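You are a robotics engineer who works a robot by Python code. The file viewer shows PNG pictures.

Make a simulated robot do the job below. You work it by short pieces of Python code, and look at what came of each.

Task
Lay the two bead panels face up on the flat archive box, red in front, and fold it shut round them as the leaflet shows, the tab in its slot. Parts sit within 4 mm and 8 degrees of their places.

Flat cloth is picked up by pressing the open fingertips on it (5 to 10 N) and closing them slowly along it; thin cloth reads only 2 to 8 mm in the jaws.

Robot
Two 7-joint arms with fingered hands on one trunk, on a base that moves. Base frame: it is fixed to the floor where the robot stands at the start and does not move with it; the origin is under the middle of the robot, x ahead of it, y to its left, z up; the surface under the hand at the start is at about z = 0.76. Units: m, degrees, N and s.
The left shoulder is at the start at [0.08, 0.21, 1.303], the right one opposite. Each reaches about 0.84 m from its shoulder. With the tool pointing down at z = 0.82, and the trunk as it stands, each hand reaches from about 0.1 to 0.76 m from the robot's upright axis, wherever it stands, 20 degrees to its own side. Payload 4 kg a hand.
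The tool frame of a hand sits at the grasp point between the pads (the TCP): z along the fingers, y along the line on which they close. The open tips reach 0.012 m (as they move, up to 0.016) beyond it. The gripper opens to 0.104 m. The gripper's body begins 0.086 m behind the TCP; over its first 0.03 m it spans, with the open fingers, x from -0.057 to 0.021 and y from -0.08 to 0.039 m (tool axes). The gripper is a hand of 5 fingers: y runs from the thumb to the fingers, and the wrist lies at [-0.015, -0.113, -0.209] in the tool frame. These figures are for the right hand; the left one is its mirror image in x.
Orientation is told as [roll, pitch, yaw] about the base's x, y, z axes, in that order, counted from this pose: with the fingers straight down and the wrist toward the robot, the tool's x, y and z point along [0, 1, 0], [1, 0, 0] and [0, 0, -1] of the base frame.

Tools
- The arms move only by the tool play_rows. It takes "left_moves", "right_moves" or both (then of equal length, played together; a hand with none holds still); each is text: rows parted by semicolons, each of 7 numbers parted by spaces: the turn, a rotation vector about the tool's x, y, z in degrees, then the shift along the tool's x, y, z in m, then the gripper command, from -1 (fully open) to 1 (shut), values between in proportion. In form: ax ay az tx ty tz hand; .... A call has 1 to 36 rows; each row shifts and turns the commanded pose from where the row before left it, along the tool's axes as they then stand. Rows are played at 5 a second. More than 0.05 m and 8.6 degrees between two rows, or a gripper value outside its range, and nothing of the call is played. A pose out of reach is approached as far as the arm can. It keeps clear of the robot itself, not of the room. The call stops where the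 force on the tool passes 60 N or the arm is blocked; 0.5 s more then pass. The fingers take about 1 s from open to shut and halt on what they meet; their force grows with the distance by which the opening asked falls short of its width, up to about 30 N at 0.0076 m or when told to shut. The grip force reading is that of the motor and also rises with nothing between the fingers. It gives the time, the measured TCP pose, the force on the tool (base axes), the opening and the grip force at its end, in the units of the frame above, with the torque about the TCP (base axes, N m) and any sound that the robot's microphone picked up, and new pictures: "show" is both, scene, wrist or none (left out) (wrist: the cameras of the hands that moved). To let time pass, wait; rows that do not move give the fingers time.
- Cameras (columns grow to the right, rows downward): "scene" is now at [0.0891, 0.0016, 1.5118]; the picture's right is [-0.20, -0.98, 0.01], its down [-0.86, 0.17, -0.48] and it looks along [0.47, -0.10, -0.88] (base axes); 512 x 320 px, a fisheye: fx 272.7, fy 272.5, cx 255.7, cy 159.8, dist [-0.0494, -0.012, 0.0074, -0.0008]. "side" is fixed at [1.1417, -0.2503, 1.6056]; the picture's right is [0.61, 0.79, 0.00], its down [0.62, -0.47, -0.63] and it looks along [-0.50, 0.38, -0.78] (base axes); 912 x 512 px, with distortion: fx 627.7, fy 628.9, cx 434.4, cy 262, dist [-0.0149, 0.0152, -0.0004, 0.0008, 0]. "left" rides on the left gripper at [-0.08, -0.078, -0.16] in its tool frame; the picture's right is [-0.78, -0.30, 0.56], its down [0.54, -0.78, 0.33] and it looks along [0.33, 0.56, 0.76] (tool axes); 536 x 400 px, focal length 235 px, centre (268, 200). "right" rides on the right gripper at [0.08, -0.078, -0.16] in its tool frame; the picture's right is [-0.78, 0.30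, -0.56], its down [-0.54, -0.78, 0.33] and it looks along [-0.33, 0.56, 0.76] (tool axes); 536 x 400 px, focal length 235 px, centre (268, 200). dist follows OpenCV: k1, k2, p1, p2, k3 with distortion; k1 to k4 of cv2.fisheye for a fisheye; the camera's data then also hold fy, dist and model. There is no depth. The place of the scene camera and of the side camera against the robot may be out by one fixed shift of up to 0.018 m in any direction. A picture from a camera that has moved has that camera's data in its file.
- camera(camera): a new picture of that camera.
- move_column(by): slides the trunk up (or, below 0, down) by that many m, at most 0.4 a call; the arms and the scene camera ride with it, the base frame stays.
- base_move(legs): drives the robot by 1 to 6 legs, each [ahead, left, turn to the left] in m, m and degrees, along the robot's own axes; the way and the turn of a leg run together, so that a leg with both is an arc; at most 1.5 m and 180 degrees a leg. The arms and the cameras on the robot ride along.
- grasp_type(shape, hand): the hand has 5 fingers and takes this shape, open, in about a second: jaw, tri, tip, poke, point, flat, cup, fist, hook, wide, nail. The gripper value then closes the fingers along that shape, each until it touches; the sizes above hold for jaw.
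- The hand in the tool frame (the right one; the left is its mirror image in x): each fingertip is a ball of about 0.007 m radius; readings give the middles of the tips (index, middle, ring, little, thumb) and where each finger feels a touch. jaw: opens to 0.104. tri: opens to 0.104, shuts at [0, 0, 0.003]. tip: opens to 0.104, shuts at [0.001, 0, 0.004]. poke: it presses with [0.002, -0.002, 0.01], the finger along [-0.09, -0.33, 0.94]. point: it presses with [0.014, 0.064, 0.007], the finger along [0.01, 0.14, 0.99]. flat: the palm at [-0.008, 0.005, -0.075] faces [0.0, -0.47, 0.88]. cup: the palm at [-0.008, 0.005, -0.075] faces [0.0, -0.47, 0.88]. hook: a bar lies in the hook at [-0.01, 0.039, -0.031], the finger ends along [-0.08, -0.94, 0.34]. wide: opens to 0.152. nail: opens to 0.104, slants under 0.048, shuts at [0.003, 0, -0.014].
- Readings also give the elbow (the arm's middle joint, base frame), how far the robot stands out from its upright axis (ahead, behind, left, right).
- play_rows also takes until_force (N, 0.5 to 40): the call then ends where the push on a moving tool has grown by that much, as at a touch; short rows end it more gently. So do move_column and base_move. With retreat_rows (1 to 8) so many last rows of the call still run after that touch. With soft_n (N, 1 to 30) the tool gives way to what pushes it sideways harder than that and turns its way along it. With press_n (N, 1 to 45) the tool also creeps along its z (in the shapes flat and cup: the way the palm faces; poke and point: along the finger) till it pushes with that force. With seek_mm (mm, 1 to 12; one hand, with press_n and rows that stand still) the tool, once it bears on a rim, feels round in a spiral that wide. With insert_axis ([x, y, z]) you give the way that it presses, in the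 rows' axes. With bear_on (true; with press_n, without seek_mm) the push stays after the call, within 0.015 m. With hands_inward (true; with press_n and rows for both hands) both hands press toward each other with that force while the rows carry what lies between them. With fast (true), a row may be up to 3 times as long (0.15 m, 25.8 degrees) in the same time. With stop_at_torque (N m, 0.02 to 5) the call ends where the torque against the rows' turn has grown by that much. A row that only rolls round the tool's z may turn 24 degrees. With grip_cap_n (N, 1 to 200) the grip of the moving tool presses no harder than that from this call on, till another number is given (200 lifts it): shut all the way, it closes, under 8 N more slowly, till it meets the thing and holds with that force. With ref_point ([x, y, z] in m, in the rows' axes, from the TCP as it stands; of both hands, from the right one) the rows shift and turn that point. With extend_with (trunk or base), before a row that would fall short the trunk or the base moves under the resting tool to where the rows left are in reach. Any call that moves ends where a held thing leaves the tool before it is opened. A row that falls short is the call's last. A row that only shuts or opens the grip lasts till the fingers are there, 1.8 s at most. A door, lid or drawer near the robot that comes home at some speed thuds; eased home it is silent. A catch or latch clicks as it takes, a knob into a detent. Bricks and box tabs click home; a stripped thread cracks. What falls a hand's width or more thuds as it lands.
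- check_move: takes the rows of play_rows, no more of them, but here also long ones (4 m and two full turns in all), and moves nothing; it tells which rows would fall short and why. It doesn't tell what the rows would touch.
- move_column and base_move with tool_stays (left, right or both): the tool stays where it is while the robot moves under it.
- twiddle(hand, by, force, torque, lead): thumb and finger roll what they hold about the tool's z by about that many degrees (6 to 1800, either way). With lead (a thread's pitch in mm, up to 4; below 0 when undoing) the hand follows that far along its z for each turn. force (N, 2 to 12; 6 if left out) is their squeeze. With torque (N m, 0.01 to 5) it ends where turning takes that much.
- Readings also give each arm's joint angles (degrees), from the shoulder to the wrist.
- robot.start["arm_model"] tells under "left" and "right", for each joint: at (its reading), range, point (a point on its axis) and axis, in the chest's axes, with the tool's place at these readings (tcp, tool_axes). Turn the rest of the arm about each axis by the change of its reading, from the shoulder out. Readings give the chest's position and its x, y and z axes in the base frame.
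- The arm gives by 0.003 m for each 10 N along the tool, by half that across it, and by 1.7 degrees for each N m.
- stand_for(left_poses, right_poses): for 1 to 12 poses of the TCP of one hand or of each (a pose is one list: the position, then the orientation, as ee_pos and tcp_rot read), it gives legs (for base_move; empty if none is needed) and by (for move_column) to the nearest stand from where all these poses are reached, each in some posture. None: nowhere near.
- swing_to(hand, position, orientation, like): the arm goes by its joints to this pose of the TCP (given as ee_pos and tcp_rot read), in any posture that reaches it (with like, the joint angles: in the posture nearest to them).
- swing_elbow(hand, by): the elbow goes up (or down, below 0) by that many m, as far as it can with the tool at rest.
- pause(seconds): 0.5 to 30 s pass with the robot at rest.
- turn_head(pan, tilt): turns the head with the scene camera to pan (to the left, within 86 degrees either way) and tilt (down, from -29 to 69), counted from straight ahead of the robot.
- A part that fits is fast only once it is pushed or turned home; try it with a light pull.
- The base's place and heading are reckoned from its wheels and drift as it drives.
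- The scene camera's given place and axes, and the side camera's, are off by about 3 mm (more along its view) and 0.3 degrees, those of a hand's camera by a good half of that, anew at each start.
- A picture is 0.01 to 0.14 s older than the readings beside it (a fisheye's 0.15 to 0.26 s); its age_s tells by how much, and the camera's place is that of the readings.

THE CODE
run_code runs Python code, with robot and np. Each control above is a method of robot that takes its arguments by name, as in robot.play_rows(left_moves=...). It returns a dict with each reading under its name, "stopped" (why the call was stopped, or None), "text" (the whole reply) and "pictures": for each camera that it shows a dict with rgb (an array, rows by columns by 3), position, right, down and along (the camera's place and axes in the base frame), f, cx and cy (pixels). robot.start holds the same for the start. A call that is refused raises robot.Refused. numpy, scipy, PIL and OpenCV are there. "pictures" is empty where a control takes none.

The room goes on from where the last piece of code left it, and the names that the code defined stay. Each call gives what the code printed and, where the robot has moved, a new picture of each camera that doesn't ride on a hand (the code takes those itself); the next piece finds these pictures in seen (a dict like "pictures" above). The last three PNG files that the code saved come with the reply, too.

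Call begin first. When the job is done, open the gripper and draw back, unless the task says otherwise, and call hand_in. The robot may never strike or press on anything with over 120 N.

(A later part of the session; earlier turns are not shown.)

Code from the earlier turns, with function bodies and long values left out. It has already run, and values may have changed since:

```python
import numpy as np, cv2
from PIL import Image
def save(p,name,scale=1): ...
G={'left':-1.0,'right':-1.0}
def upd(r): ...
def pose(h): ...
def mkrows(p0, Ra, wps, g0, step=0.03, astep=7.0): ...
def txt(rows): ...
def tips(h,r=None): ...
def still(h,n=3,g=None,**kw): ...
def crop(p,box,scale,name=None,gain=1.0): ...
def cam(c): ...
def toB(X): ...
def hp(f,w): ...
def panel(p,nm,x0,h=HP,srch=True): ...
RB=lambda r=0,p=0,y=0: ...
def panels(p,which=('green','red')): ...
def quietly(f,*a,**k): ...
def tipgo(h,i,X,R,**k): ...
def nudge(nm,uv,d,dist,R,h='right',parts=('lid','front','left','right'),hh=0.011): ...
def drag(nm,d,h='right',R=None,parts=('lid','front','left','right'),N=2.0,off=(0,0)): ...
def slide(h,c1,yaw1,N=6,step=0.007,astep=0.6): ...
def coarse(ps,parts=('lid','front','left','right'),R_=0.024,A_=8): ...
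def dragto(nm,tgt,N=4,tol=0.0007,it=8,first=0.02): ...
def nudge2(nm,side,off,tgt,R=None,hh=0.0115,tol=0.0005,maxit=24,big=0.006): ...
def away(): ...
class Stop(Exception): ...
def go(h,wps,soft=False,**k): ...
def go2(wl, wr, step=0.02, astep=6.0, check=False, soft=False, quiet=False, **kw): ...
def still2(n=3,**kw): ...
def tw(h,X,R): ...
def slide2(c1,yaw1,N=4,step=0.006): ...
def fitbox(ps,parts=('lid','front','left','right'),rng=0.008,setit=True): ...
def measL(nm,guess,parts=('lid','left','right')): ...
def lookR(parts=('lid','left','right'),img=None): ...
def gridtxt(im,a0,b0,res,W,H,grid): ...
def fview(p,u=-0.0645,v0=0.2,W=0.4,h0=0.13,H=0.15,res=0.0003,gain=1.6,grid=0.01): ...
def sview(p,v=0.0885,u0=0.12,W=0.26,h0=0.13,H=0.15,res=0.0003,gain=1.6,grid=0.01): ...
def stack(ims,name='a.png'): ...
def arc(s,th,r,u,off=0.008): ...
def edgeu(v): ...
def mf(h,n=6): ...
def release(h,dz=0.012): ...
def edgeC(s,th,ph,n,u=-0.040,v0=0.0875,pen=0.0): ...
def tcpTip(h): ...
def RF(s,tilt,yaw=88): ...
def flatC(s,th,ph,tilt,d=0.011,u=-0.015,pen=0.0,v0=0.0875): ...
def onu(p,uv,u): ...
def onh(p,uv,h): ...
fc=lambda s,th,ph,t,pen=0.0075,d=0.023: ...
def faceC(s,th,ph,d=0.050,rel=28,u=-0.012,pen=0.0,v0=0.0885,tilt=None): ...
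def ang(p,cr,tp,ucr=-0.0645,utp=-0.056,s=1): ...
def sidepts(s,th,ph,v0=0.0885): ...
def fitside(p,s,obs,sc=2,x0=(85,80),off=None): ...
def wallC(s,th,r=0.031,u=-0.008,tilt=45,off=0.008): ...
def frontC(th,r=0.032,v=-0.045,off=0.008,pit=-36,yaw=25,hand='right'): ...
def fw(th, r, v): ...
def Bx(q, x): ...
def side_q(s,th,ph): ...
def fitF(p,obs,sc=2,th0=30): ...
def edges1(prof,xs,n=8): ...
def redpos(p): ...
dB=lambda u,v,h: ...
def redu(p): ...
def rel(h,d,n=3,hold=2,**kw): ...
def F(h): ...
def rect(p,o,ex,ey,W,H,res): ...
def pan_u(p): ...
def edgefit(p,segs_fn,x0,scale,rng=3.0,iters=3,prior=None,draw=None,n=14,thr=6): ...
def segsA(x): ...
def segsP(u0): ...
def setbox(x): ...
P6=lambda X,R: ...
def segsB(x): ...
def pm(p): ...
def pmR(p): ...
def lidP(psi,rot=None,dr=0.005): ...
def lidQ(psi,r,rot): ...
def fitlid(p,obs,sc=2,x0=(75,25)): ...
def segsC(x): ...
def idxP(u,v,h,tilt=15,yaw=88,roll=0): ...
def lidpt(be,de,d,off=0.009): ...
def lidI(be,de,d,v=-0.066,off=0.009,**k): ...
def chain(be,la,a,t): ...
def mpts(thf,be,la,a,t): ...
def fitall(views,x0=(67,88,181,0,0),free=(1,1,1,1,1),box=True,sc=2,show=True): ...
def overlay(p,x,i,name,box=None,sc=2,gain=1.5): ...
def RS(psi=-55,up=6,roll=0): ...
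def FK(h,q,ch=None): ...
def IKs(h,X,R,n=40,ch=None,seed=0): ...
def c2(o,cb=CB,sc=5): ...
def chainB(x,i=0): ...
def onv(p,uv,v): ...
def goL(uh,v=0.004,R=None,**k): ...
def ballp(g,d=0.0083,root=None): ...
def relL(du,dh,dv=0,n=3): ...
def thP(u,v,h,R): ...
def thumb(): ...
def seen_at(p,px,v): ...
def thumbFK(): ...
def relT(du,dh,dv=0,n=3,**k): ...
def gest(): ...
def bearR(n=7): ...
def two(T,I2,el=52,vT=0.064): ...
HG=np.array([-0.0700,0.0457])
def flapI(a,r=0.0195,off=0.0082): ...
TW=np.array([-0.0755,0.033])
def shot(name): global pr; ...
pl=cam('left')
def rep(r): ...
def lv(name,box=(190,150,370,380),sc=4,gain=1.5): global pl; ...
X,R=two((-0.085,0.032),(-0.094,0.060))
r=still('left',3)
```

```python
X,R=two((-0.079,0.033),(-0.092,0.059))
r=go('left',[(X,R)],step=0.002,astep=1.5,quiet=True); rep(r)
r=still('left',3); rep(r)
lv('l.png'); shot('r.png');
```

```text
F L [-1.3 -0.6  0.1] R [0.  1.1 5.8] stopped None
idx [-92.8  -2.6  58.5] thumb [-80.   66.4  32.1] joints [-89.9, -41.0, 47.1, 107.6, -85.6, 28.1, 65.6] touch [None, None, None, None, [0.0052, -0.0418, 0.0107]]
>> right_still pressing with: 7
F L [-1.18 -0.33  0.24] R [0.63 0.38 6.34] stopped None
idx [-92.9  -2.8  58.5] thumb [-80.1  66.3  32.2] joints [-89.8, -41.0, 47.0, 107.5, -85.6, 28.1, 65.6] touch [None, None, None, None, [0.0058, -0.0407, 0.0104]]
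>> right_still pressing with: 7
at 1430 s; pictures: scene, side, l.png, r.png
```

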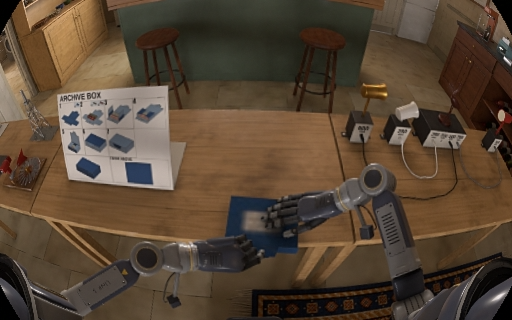

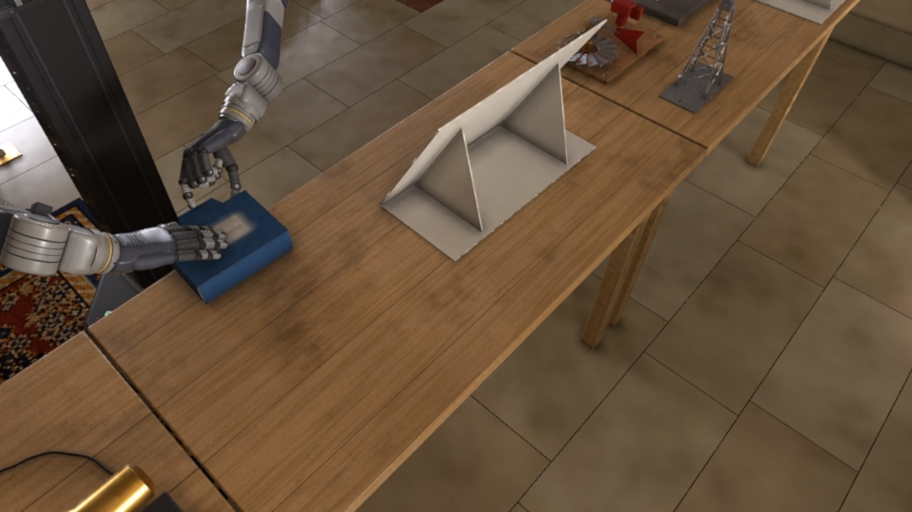

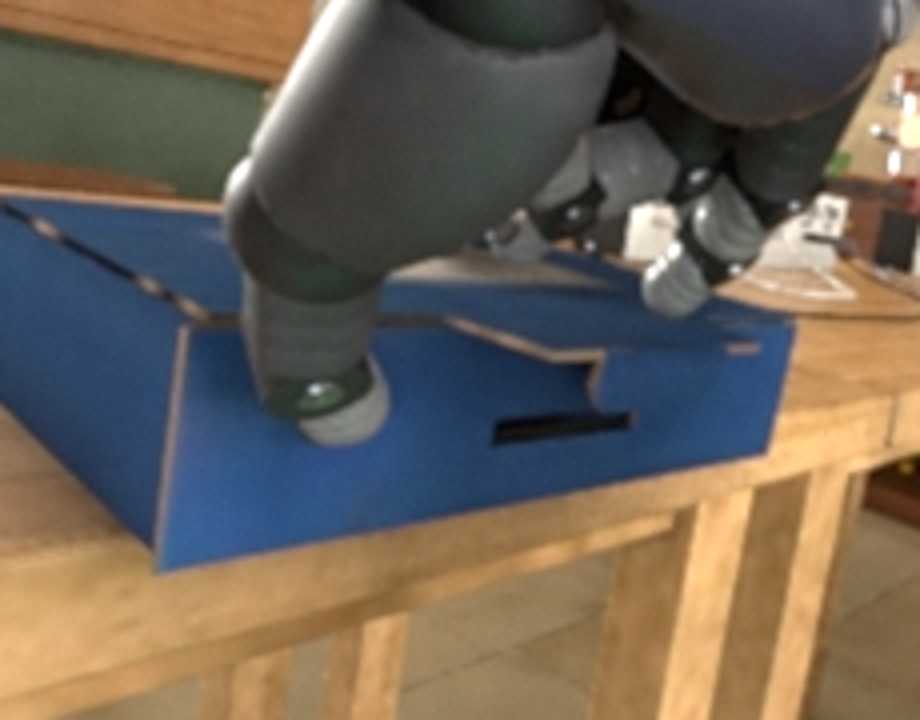

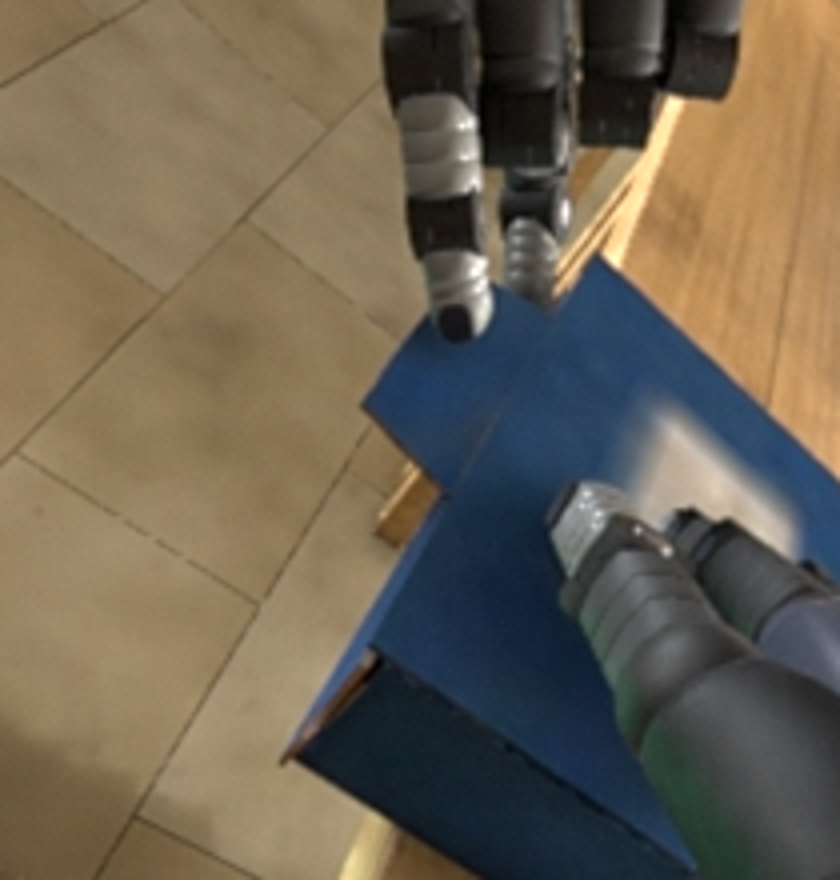

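```python
r=rel('left',dB(0.002,0,0.0005),2,4); rep(r)
lv('l.png'); shot('r.png');
print(r['left_fingertips'])
```

```text
F L [-2.2  -0.32  0.39] R [ 0.65 -0.12  7.24] stopped None
idx [-90.4  -2.9  58.6] thumb [-77.3  66.9  33.3] joints [-90.3, -40.9, 47.5, 107.4, -85.8, 28.1, 66.1] touch [None, None, None, None, [0.0048, -0.0422, 0.0114]]
>> right_still pressing with: 7
[[0.0001, 0.0365, 0.0044], [0.0085, -0.0038, -0.047], [0.0256, -0.0068, -0.0551], [0.0376, -0.0085, -0.0616], [0.0003, -0.0389, 0.0028]]
at 1431 s; pictures: scene, side, l.png, r.png
```

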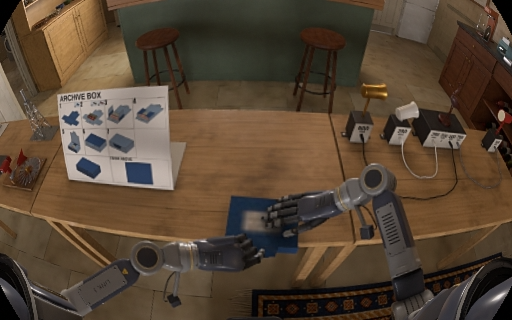

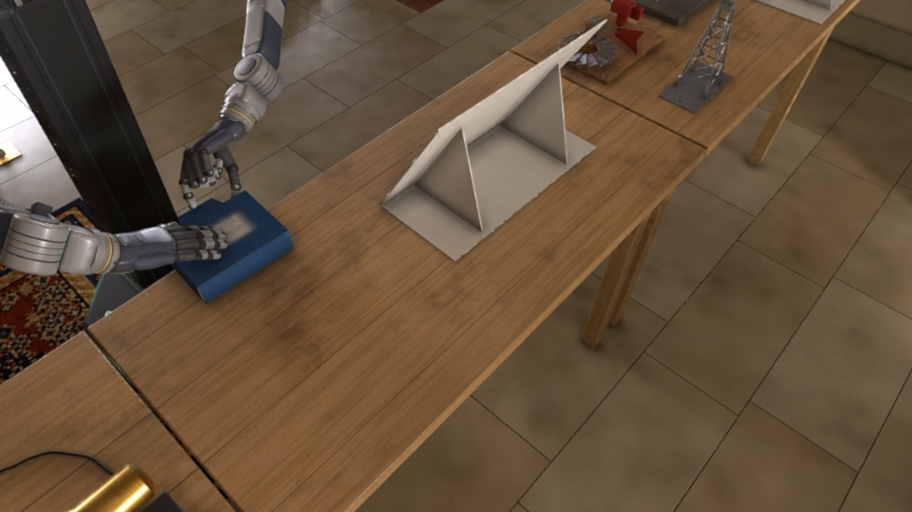

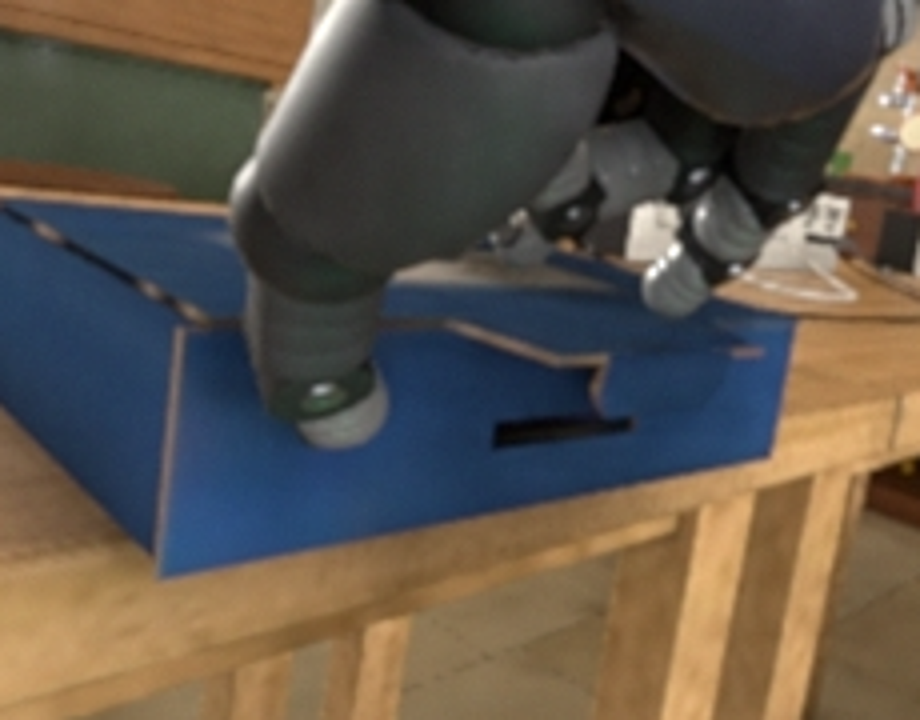

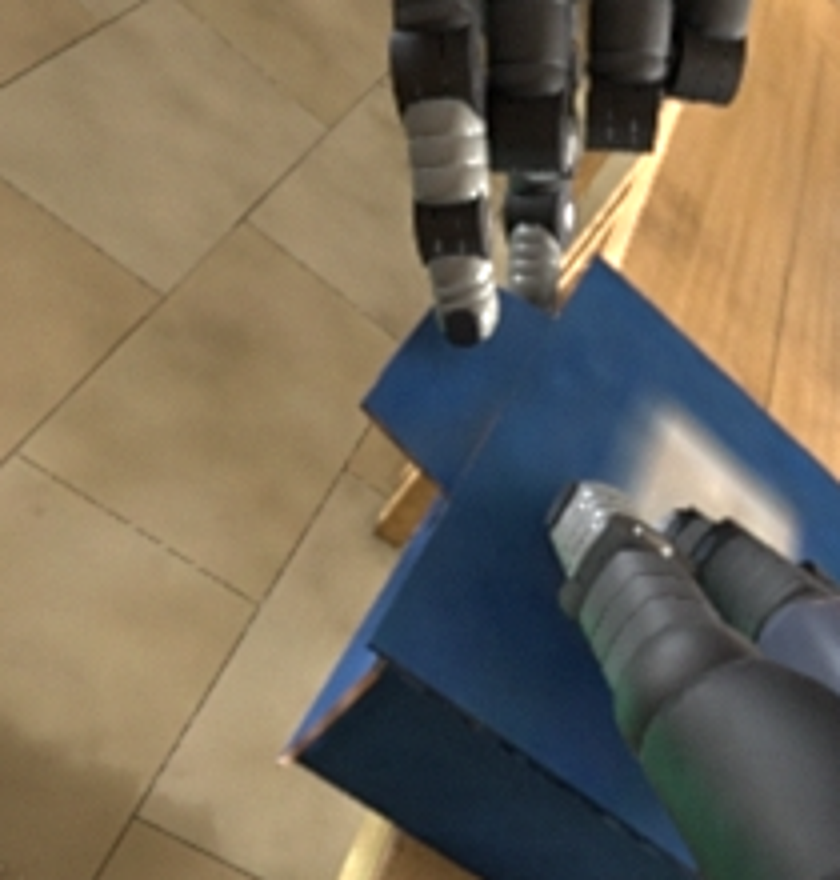

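```python
TW=np.array([-0.0765,0.033]); vT=0.066
NOM=two(TW,(-0.0905,0.0585),vT=vT)
X,R=pose('left'); from scipy.spatial.transform import Rotation as Rot
print(np.round((X-NOM[0])*1000,1), np.round(np.degrees(Rot.from_matrix(R@NOM[1].T).as_rotvec()),2))
def gonom(wps,step=0.002,astep=1.5,hold=3,**kw):
    global NOM
    rows=mkrows(NOM[0],NOM[1],wps,G['left'],step,astep)+[[0]*6+[G['left']]]*hold
    assert len(rows)<=36,len(rows)
    r=upd(robot.play_rows(left_moves=txt(rows),**kw)); NOM=wps[-1][:2]; return r
r=gonom([two(TW,flapI(a),vT=vT) for a in (0,12,25)]); rep(r)
lv('l.png'); shot('r.png');
```

```text
[-0.5 -0.6 -0.2] [-0.49  0.36  0.91]
F L [-1.37  0.03  2.02] R [0.88 0.51 7.35] stopped None
idx [-90.6 -10.3  45.8] thumb [-77.5  64.3  31.2] joints [-92.5, -35.9, 50.8, 111.5, -117.4, 37.0, 91.1] touch [[-0.0031, 0.0419, 0.0116], None, None, None, [0.0033, -0.0408, 0.0121]]
>> right_still pressing with: 7
at 1434 s; pictures: scene, side, l.png, r.png
```

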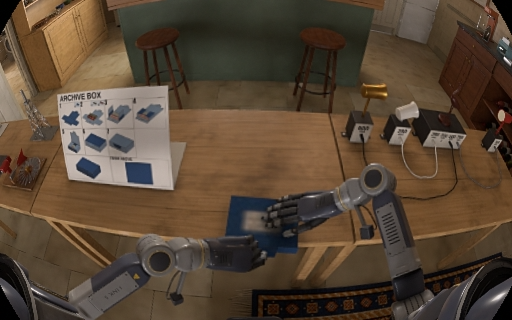

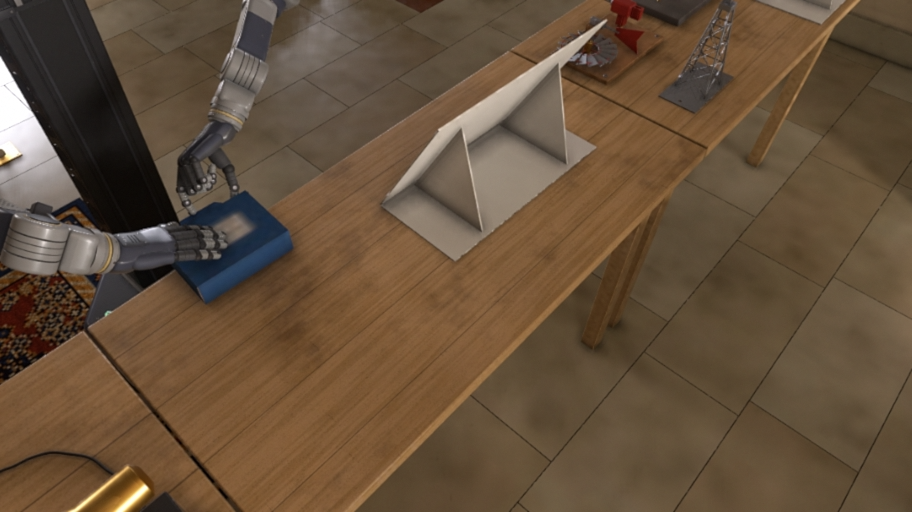

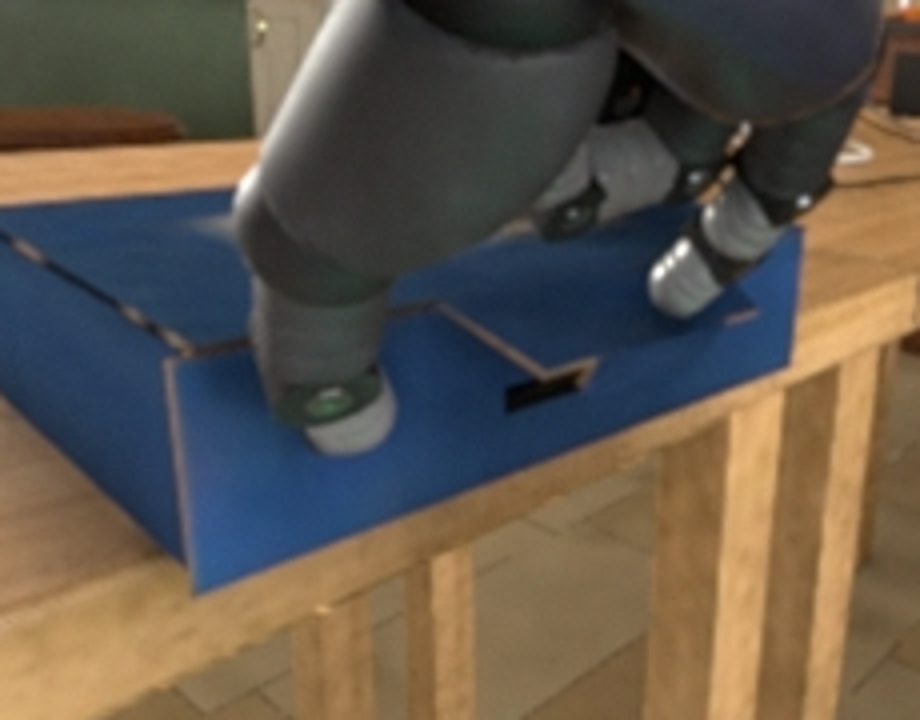

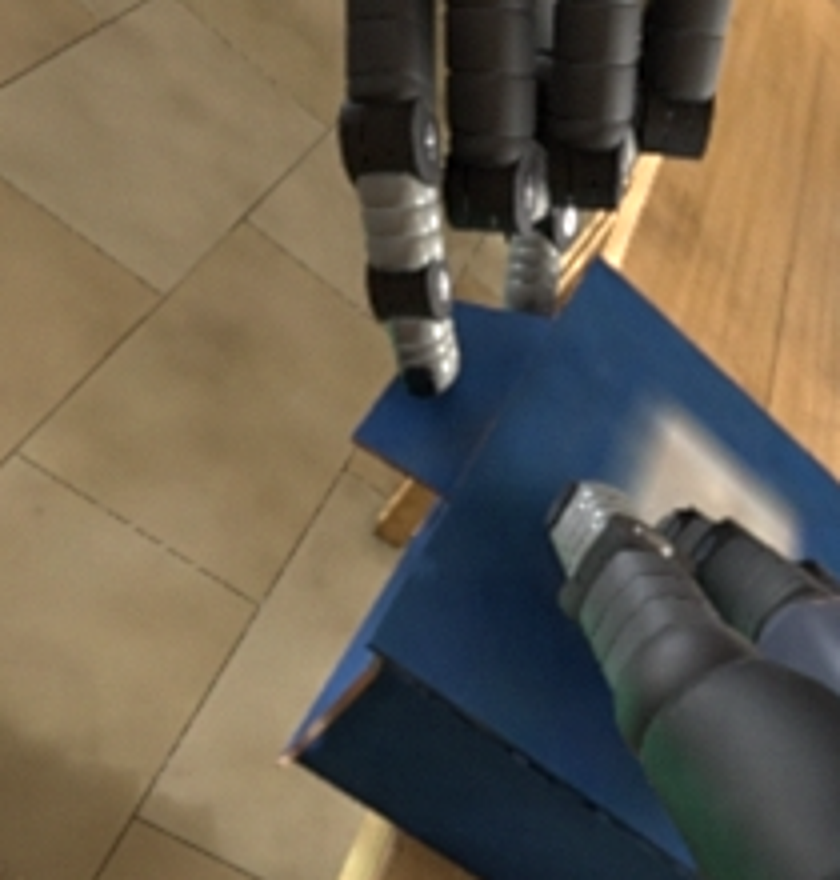

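```python
r=gonom([two(TW,flapI(a),vT=vT) for a in (35,45)]); rep(r)
lv('l.png'); shot('r.png');
```

```text
F L [-2.45 -0.56  2.  ] R [ 1.13 -0.04  7.13] stopped None
idx [-90.3  -0.7  38. ] thumb [-81.2  54.9  34.3] joints [-92.0, -32.0, 50.5, 113.5, -131.5, 43.0, 99.7] touch [[0.004, 0.03, 0.0111], None, None, None, [0.0045, -0.0291, 0.0113]]
>> right_still pressing with: 7
at 1437 s; pictures: scene, side, l.png, r.png
```

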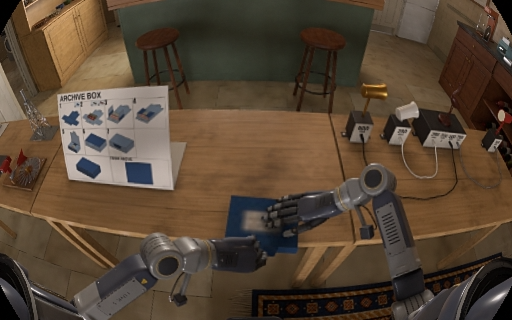

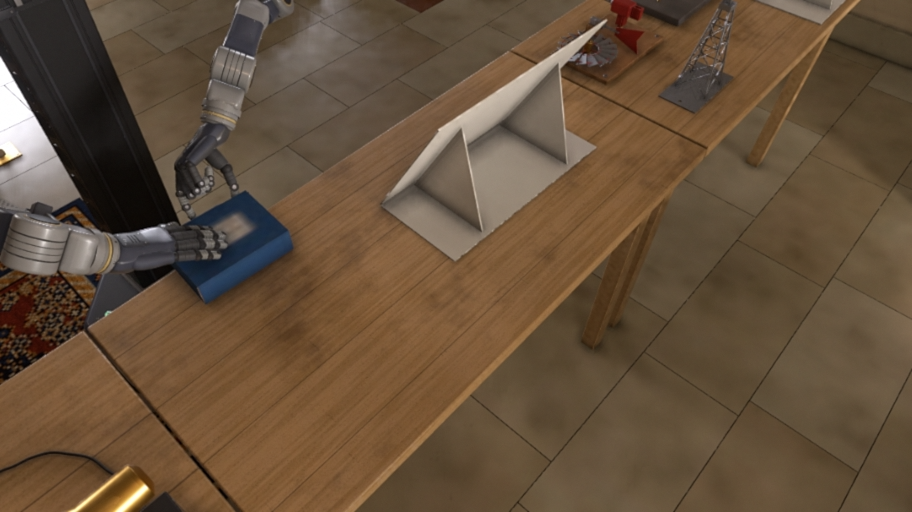

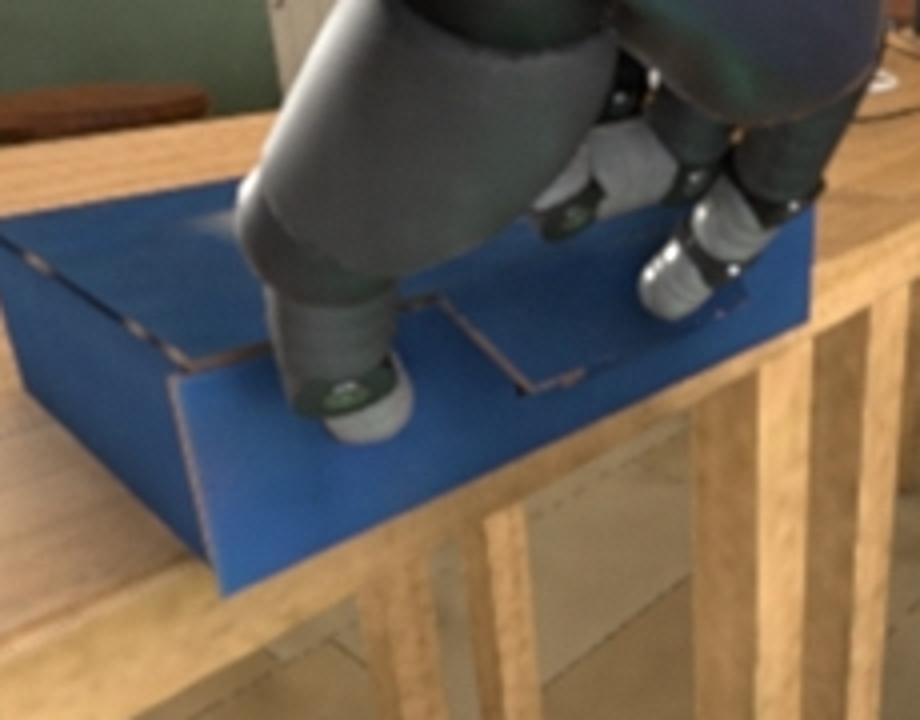

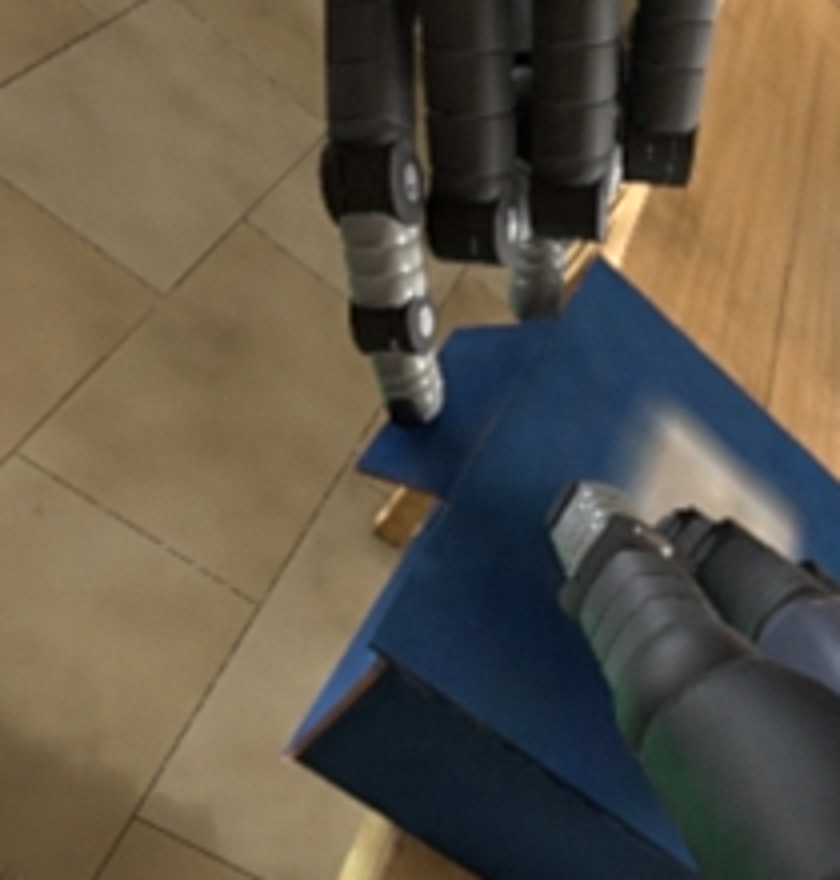

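```python
print(r['text'])
r=upd(robot.pause(seconds=0.6)); rep(r)
print(r['left_fingertips'],r['left_width'],r['left_grasp_force'],G)
lv('l.png'); shot('r.png');
```

```text
t: 1436.1
left_ee_pos: [0.2794, -0.0965, 0.7996]
left_tcp_rot: [37.7, -4.5, -93.4]
left_wrist_force: [-2.2, 0.0, 1.6]
left_mean force: [-2.45, -0.56, 2.0]
left_moment: [-0.07, 0.02, -0.06]
left_width: 0.0465
left_grasp_force: 0.0
left_shape: tip
left_fingertips: [[-0.0007, 0.0295, 0.0032], [0.0095, -0.004, -0.0497], [0.0255, -0.0065, -0.0589], [0.0356, -0.0078, -0.0656], [-0.001, -0.0269, 0.002]]
left_touch: [[0.004, 0.03, 0.0111], -, -, -, [0.0045, -0.0291, 0.0113]]
left_joint angles: [-92.0, -32.0, 50.5, 113.5, -131.5, 43.0, 99.7]
left_elbow: [-0.0618, 0.1949, 0.94]
right_ee_pos: [0.3735, -0.2237, 0.7859]
right_tcp_rot: [-0.1, -4.3, 97.7]
right_wrist_force: [1.0, 0.8, 6.2]
right_mean force: [1.13, -0.04, 7.13]
right_still pressing with: 7
right_moment: [0.68, 0.06, -0.13]
right_width: 0.0
right_grasp_force: 0.1
right_shape: flat
right_fingertips: [[0.0114, 0.0958, -0.0244], [-0.0108, 0.1059, -0.0197], [-0.0333, 0.0973, -0.0233], [-0.055, 0.0761, -0.0361], [0.0396, 0.0557, -0.0472]]
right_touch: [-, [-0.0107, 0.106, -0.015], -, -, -]
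right_joint angles: [57.4, 25.9, -65.0, 87.9, 64.8, -87.9, -74.6]
right_elbow: [0.1349, -0.48, 0.9097]
left joints allow a turn about the tool's z of: [50.0, -100.0]
trunk travel left (down, up): [-0.563, 0.277]
robot x, y, heading: [-0.0549, -0.1883, 11.2]
stands out: [0.483, 0.27, 0.473, 0.369]
chest position: [-0.062, -0.1647, 1.1898]
chest axes: [[0.98, 0.1989, -0.0007], [-0.1989, 0.9798, -0.0205], [-0.0034, 0.0202, 0.9998]]
head pan, tilt: [-0.1, 50.0]
stops so far: 1
F L [-2.37 -0.88  0.37] R [ 1.06 -0.24  6.96] stopped None
idx [-90.8 -11.7  38.1] thumb [-78.   68.5  32.7] joints [-91.9, -31.9, 50.4, 113.5, -131.7, 43.0, 99.9] touch [[-0.0024, 0.0428, 0.0106], None, None, None, [0.0045, -0.0451, 0.0107]]
>> right_still pressing with: 7
[[-0.0002, 0.0407, 0.0041], [0.0086, -0.0048, -0.0471], [0.025, -0.007, -0.0551], [0.0361, -0.0079, -0.0621], [-0.0008, -0.0407, 0.0025]] 0.0647 0.1 {'left': -0.17307692307692313, 'right': -1}
at 1438 s; pictures: scene, side, l.png, r.png
```

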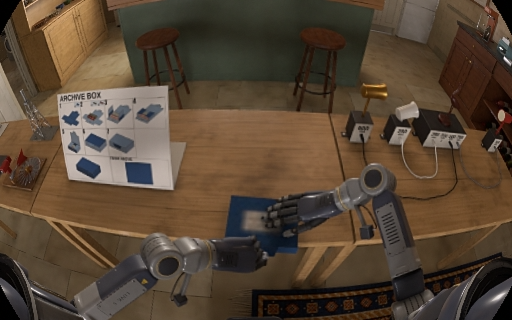

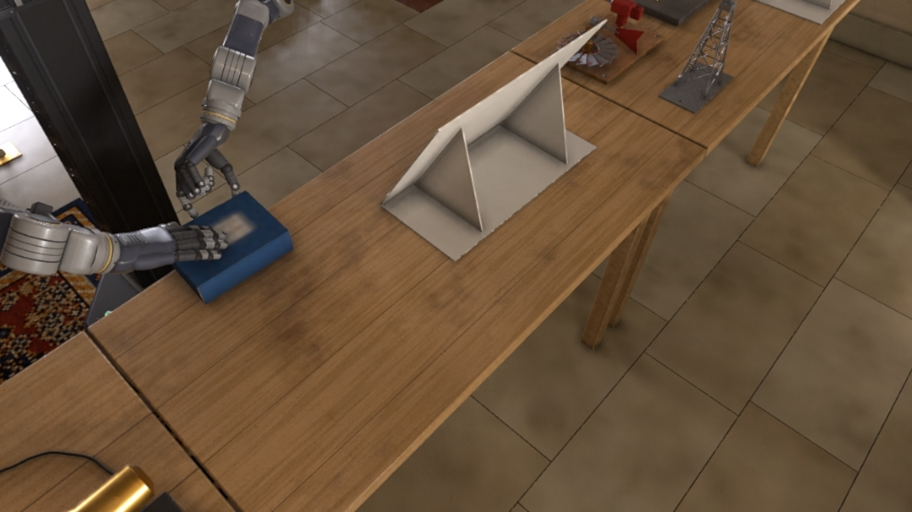

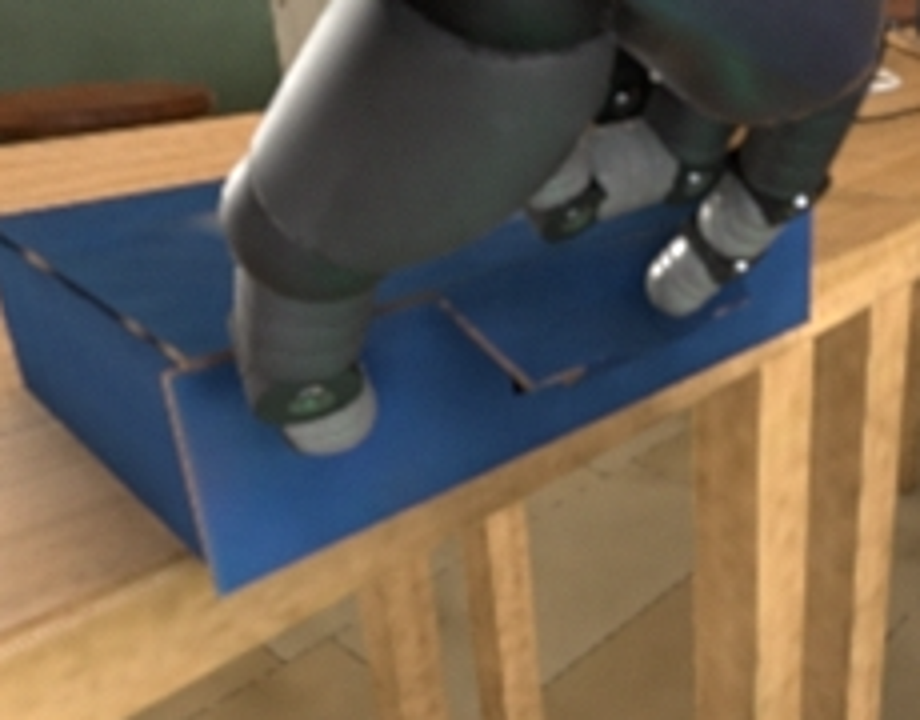

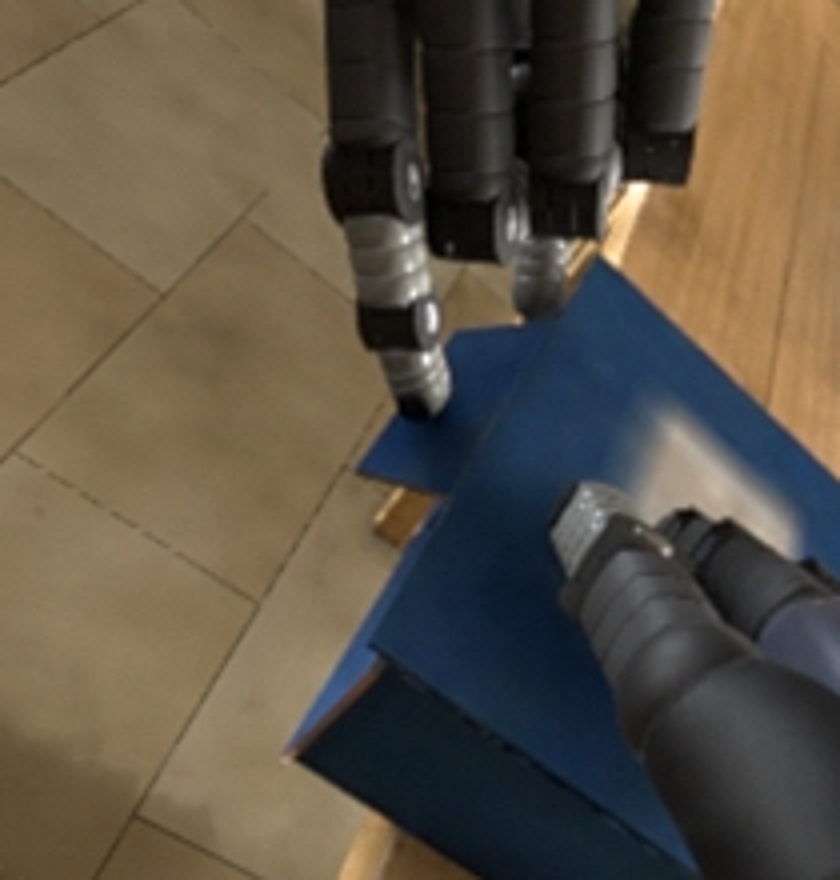

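```python
for i in range(4):
    r=upd(robot.pause(seconds=0.5)); t=tips('left')
    print(r['t'],r['left_width'],r['left_grasp_force'],np.round(toB(t[0])*1000,1),np.round(toB(t[4])*1000,1),r['left_mean force'])
lv('l.png',box=(215,200,335,350),sc=7); shot('r.png');
```

```text
1438.0 0.063 0.1 [-89.2  -6.9  37.1] [-78.   67.5  33.5] [-2.94, 0.03, 1.23]
1438.5 0.0608 0.0 [-88.   -6.8  37.7] [-75.6  67.   32.1] [-3.35, 0.37, 1.24]
1439.2 0.058 0.1 [-87.6  -6.9  37.5] [-77.2  67.3  33.7] [-3.1, 0.34, 0.47]
1439.8 0.0607 0.0 [-87.8  -7.   37.8] [-77.1  67.1  34. ] [-2.47, 0.3, 1.25]
at 1440 s; pictures: scene, side, l.png, r.png
```

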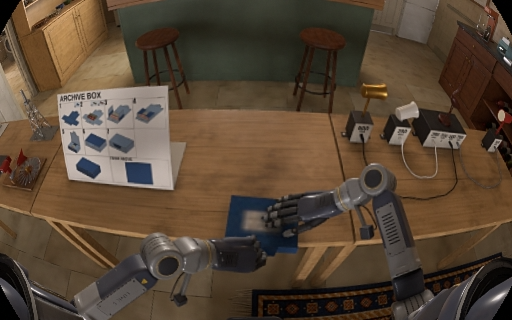

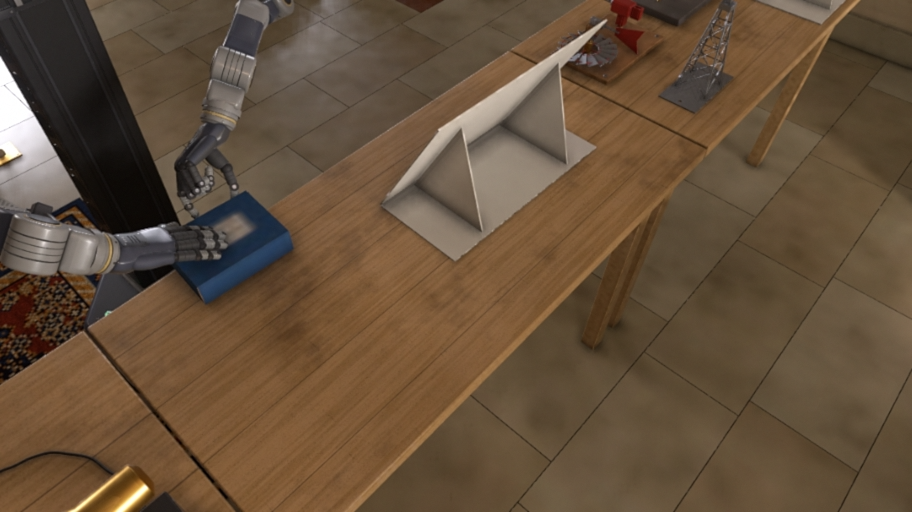

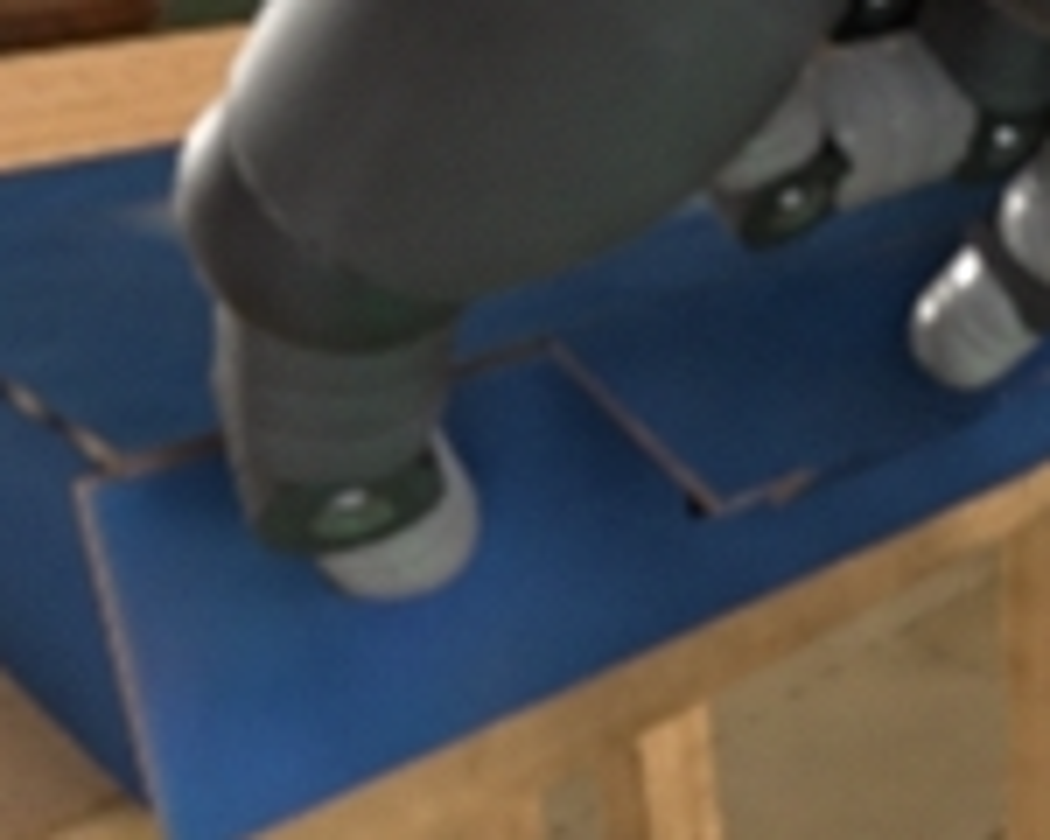

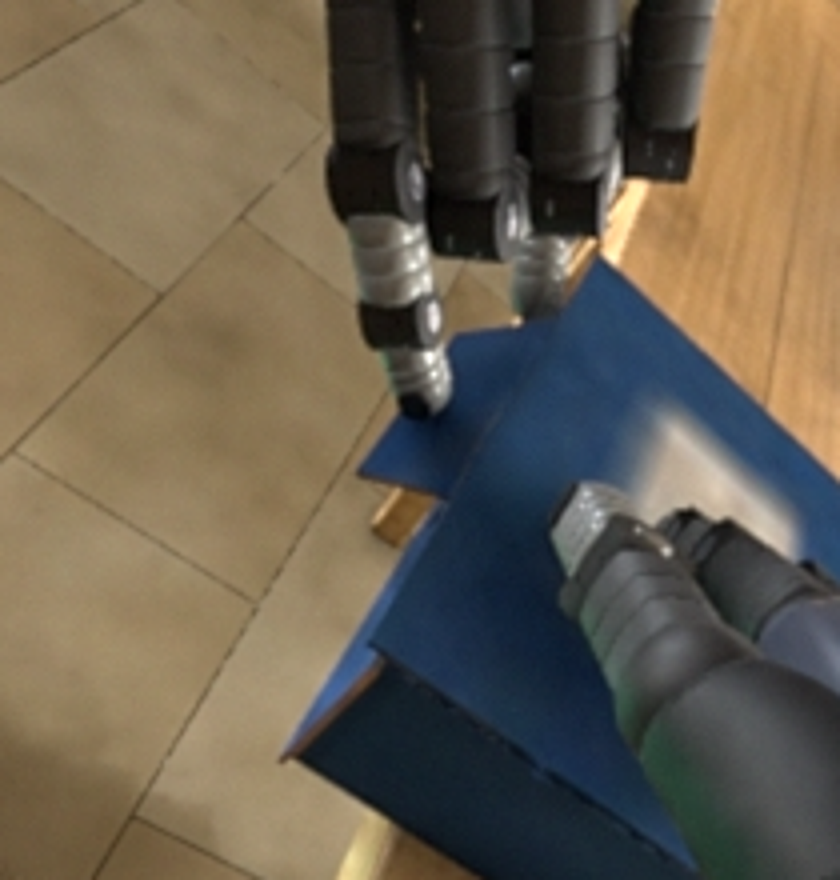

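```python
r=bearR(10); rep(r)
TW=np.array([-0.077,0.033])
r=gonom([two(TW,flapI(a),vT=vT) for a in (54,62)],step=0.0012,astep=1.0,hold=5); rep(r)
print(r['left_width'])
lv('l.png'); shot('r.png');
```

```text
F L [-1.48  0.11  1.03] R [ 0.91 -0.93  8.63] stopped None
idx [-89.2  -8.   37.2] thumb [-77.8  67.8  31.3] joints [-91.8, -32.0, 50.3, 113.5, -131.8, 43.0, 100.0] touch [[-0.0024, 0.0405, 0.0123], None, None, None, [0.0038, -0.0426, 0.0119]]
>> right_still pressing with: 10
F L [-1.7  -0.55  1.57] R [0.7  0.17 9.48] stopped None
idx [-88.4 -10.1  33.1] thumb [-78.7  64.6  33.5] joints [-89.4, -27.6, 47.2, 114.8, -144.4, 47.4, 106.9] touch [[0.0055, 0.0399, 0.0108], None, None, None, None]
>> right_still pressing with: 10
0.0629
at 1444 s; pictures: scene, side, l.png, r.png
```

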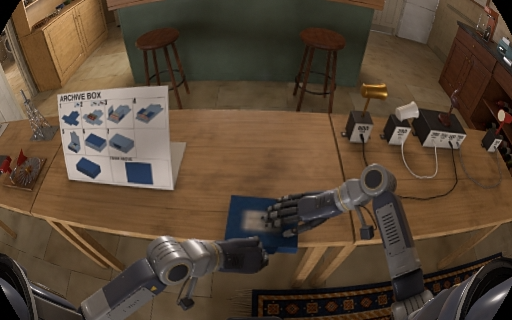

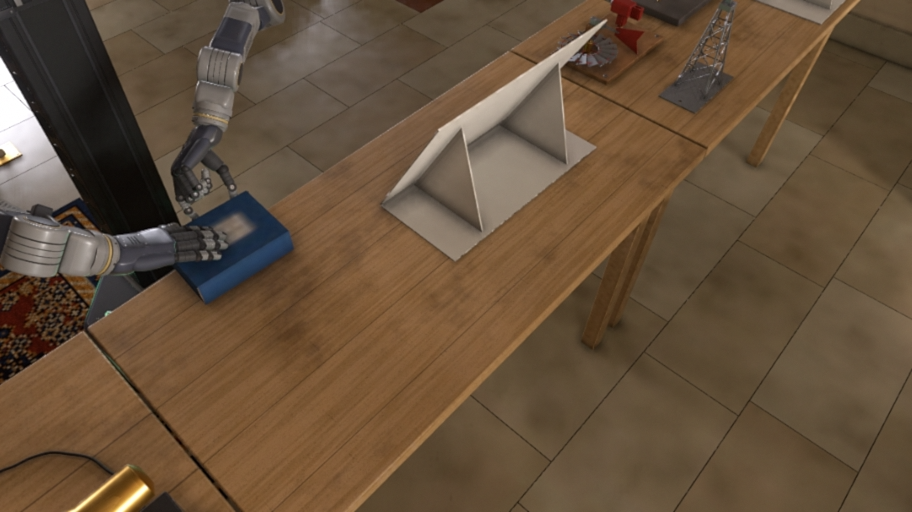

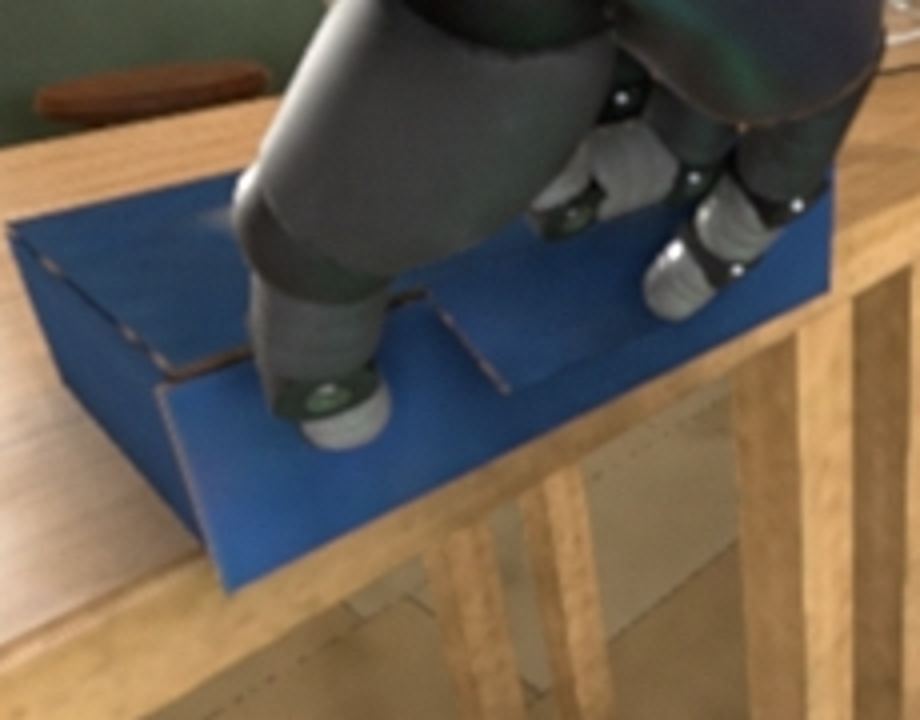

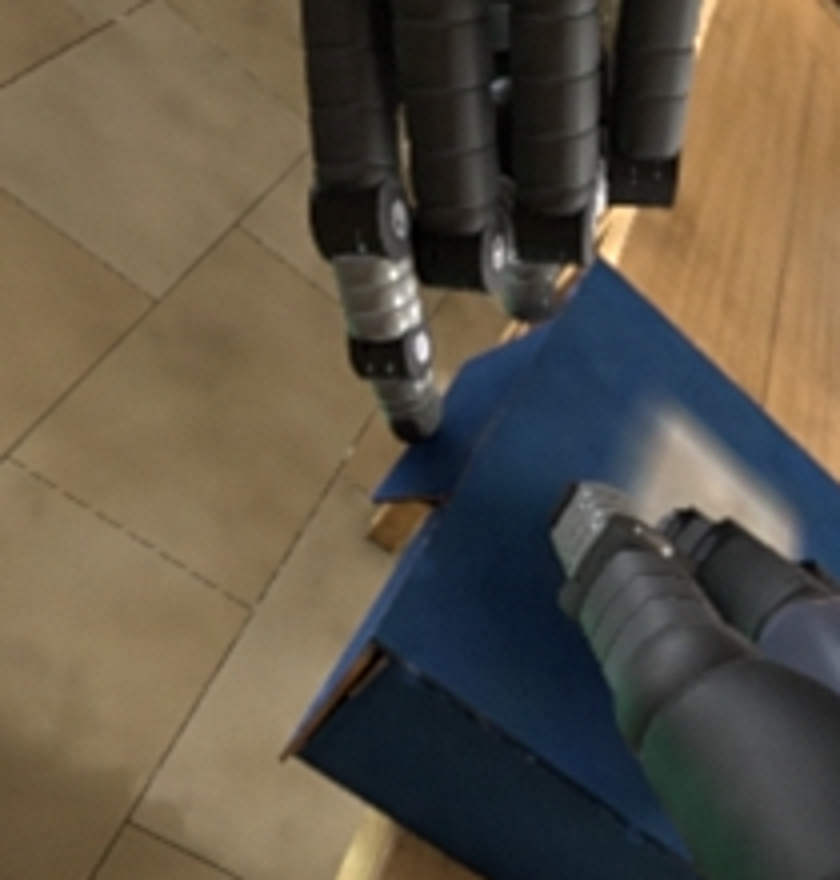

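```python
TW=np.array([-0.0762,0.033])
r=gonom([two(TW,flapI(a),vT=vT) for a in (67,72)],step=0.001,astep=1.0,hold=5); rep(r)
print(r['left_width'],r['left_fingertips'][0])
lv('l.png'); shot('r.png');
```

```text
F L [-2.44 -0.05 -0.08] R [ 0.72 -0.02  9.98] stopped None
idx [-84.6 -10.7  29.1] thumb [-76.9  65.4  31.2] joints [-88.7, -25.6, 46.1, 115.0, -149.4, 49.5, 109.3] touch [[0.0053, 0.0388, 0.0115], None, None, None, [0.0073, -0.0418, 0.0118]]
>> right_still pressing with: 10
0.0641 [-0.0002, 0.0382, 0.0042]
at 1446 s; pictures: scene, side, l.png, r.png
```

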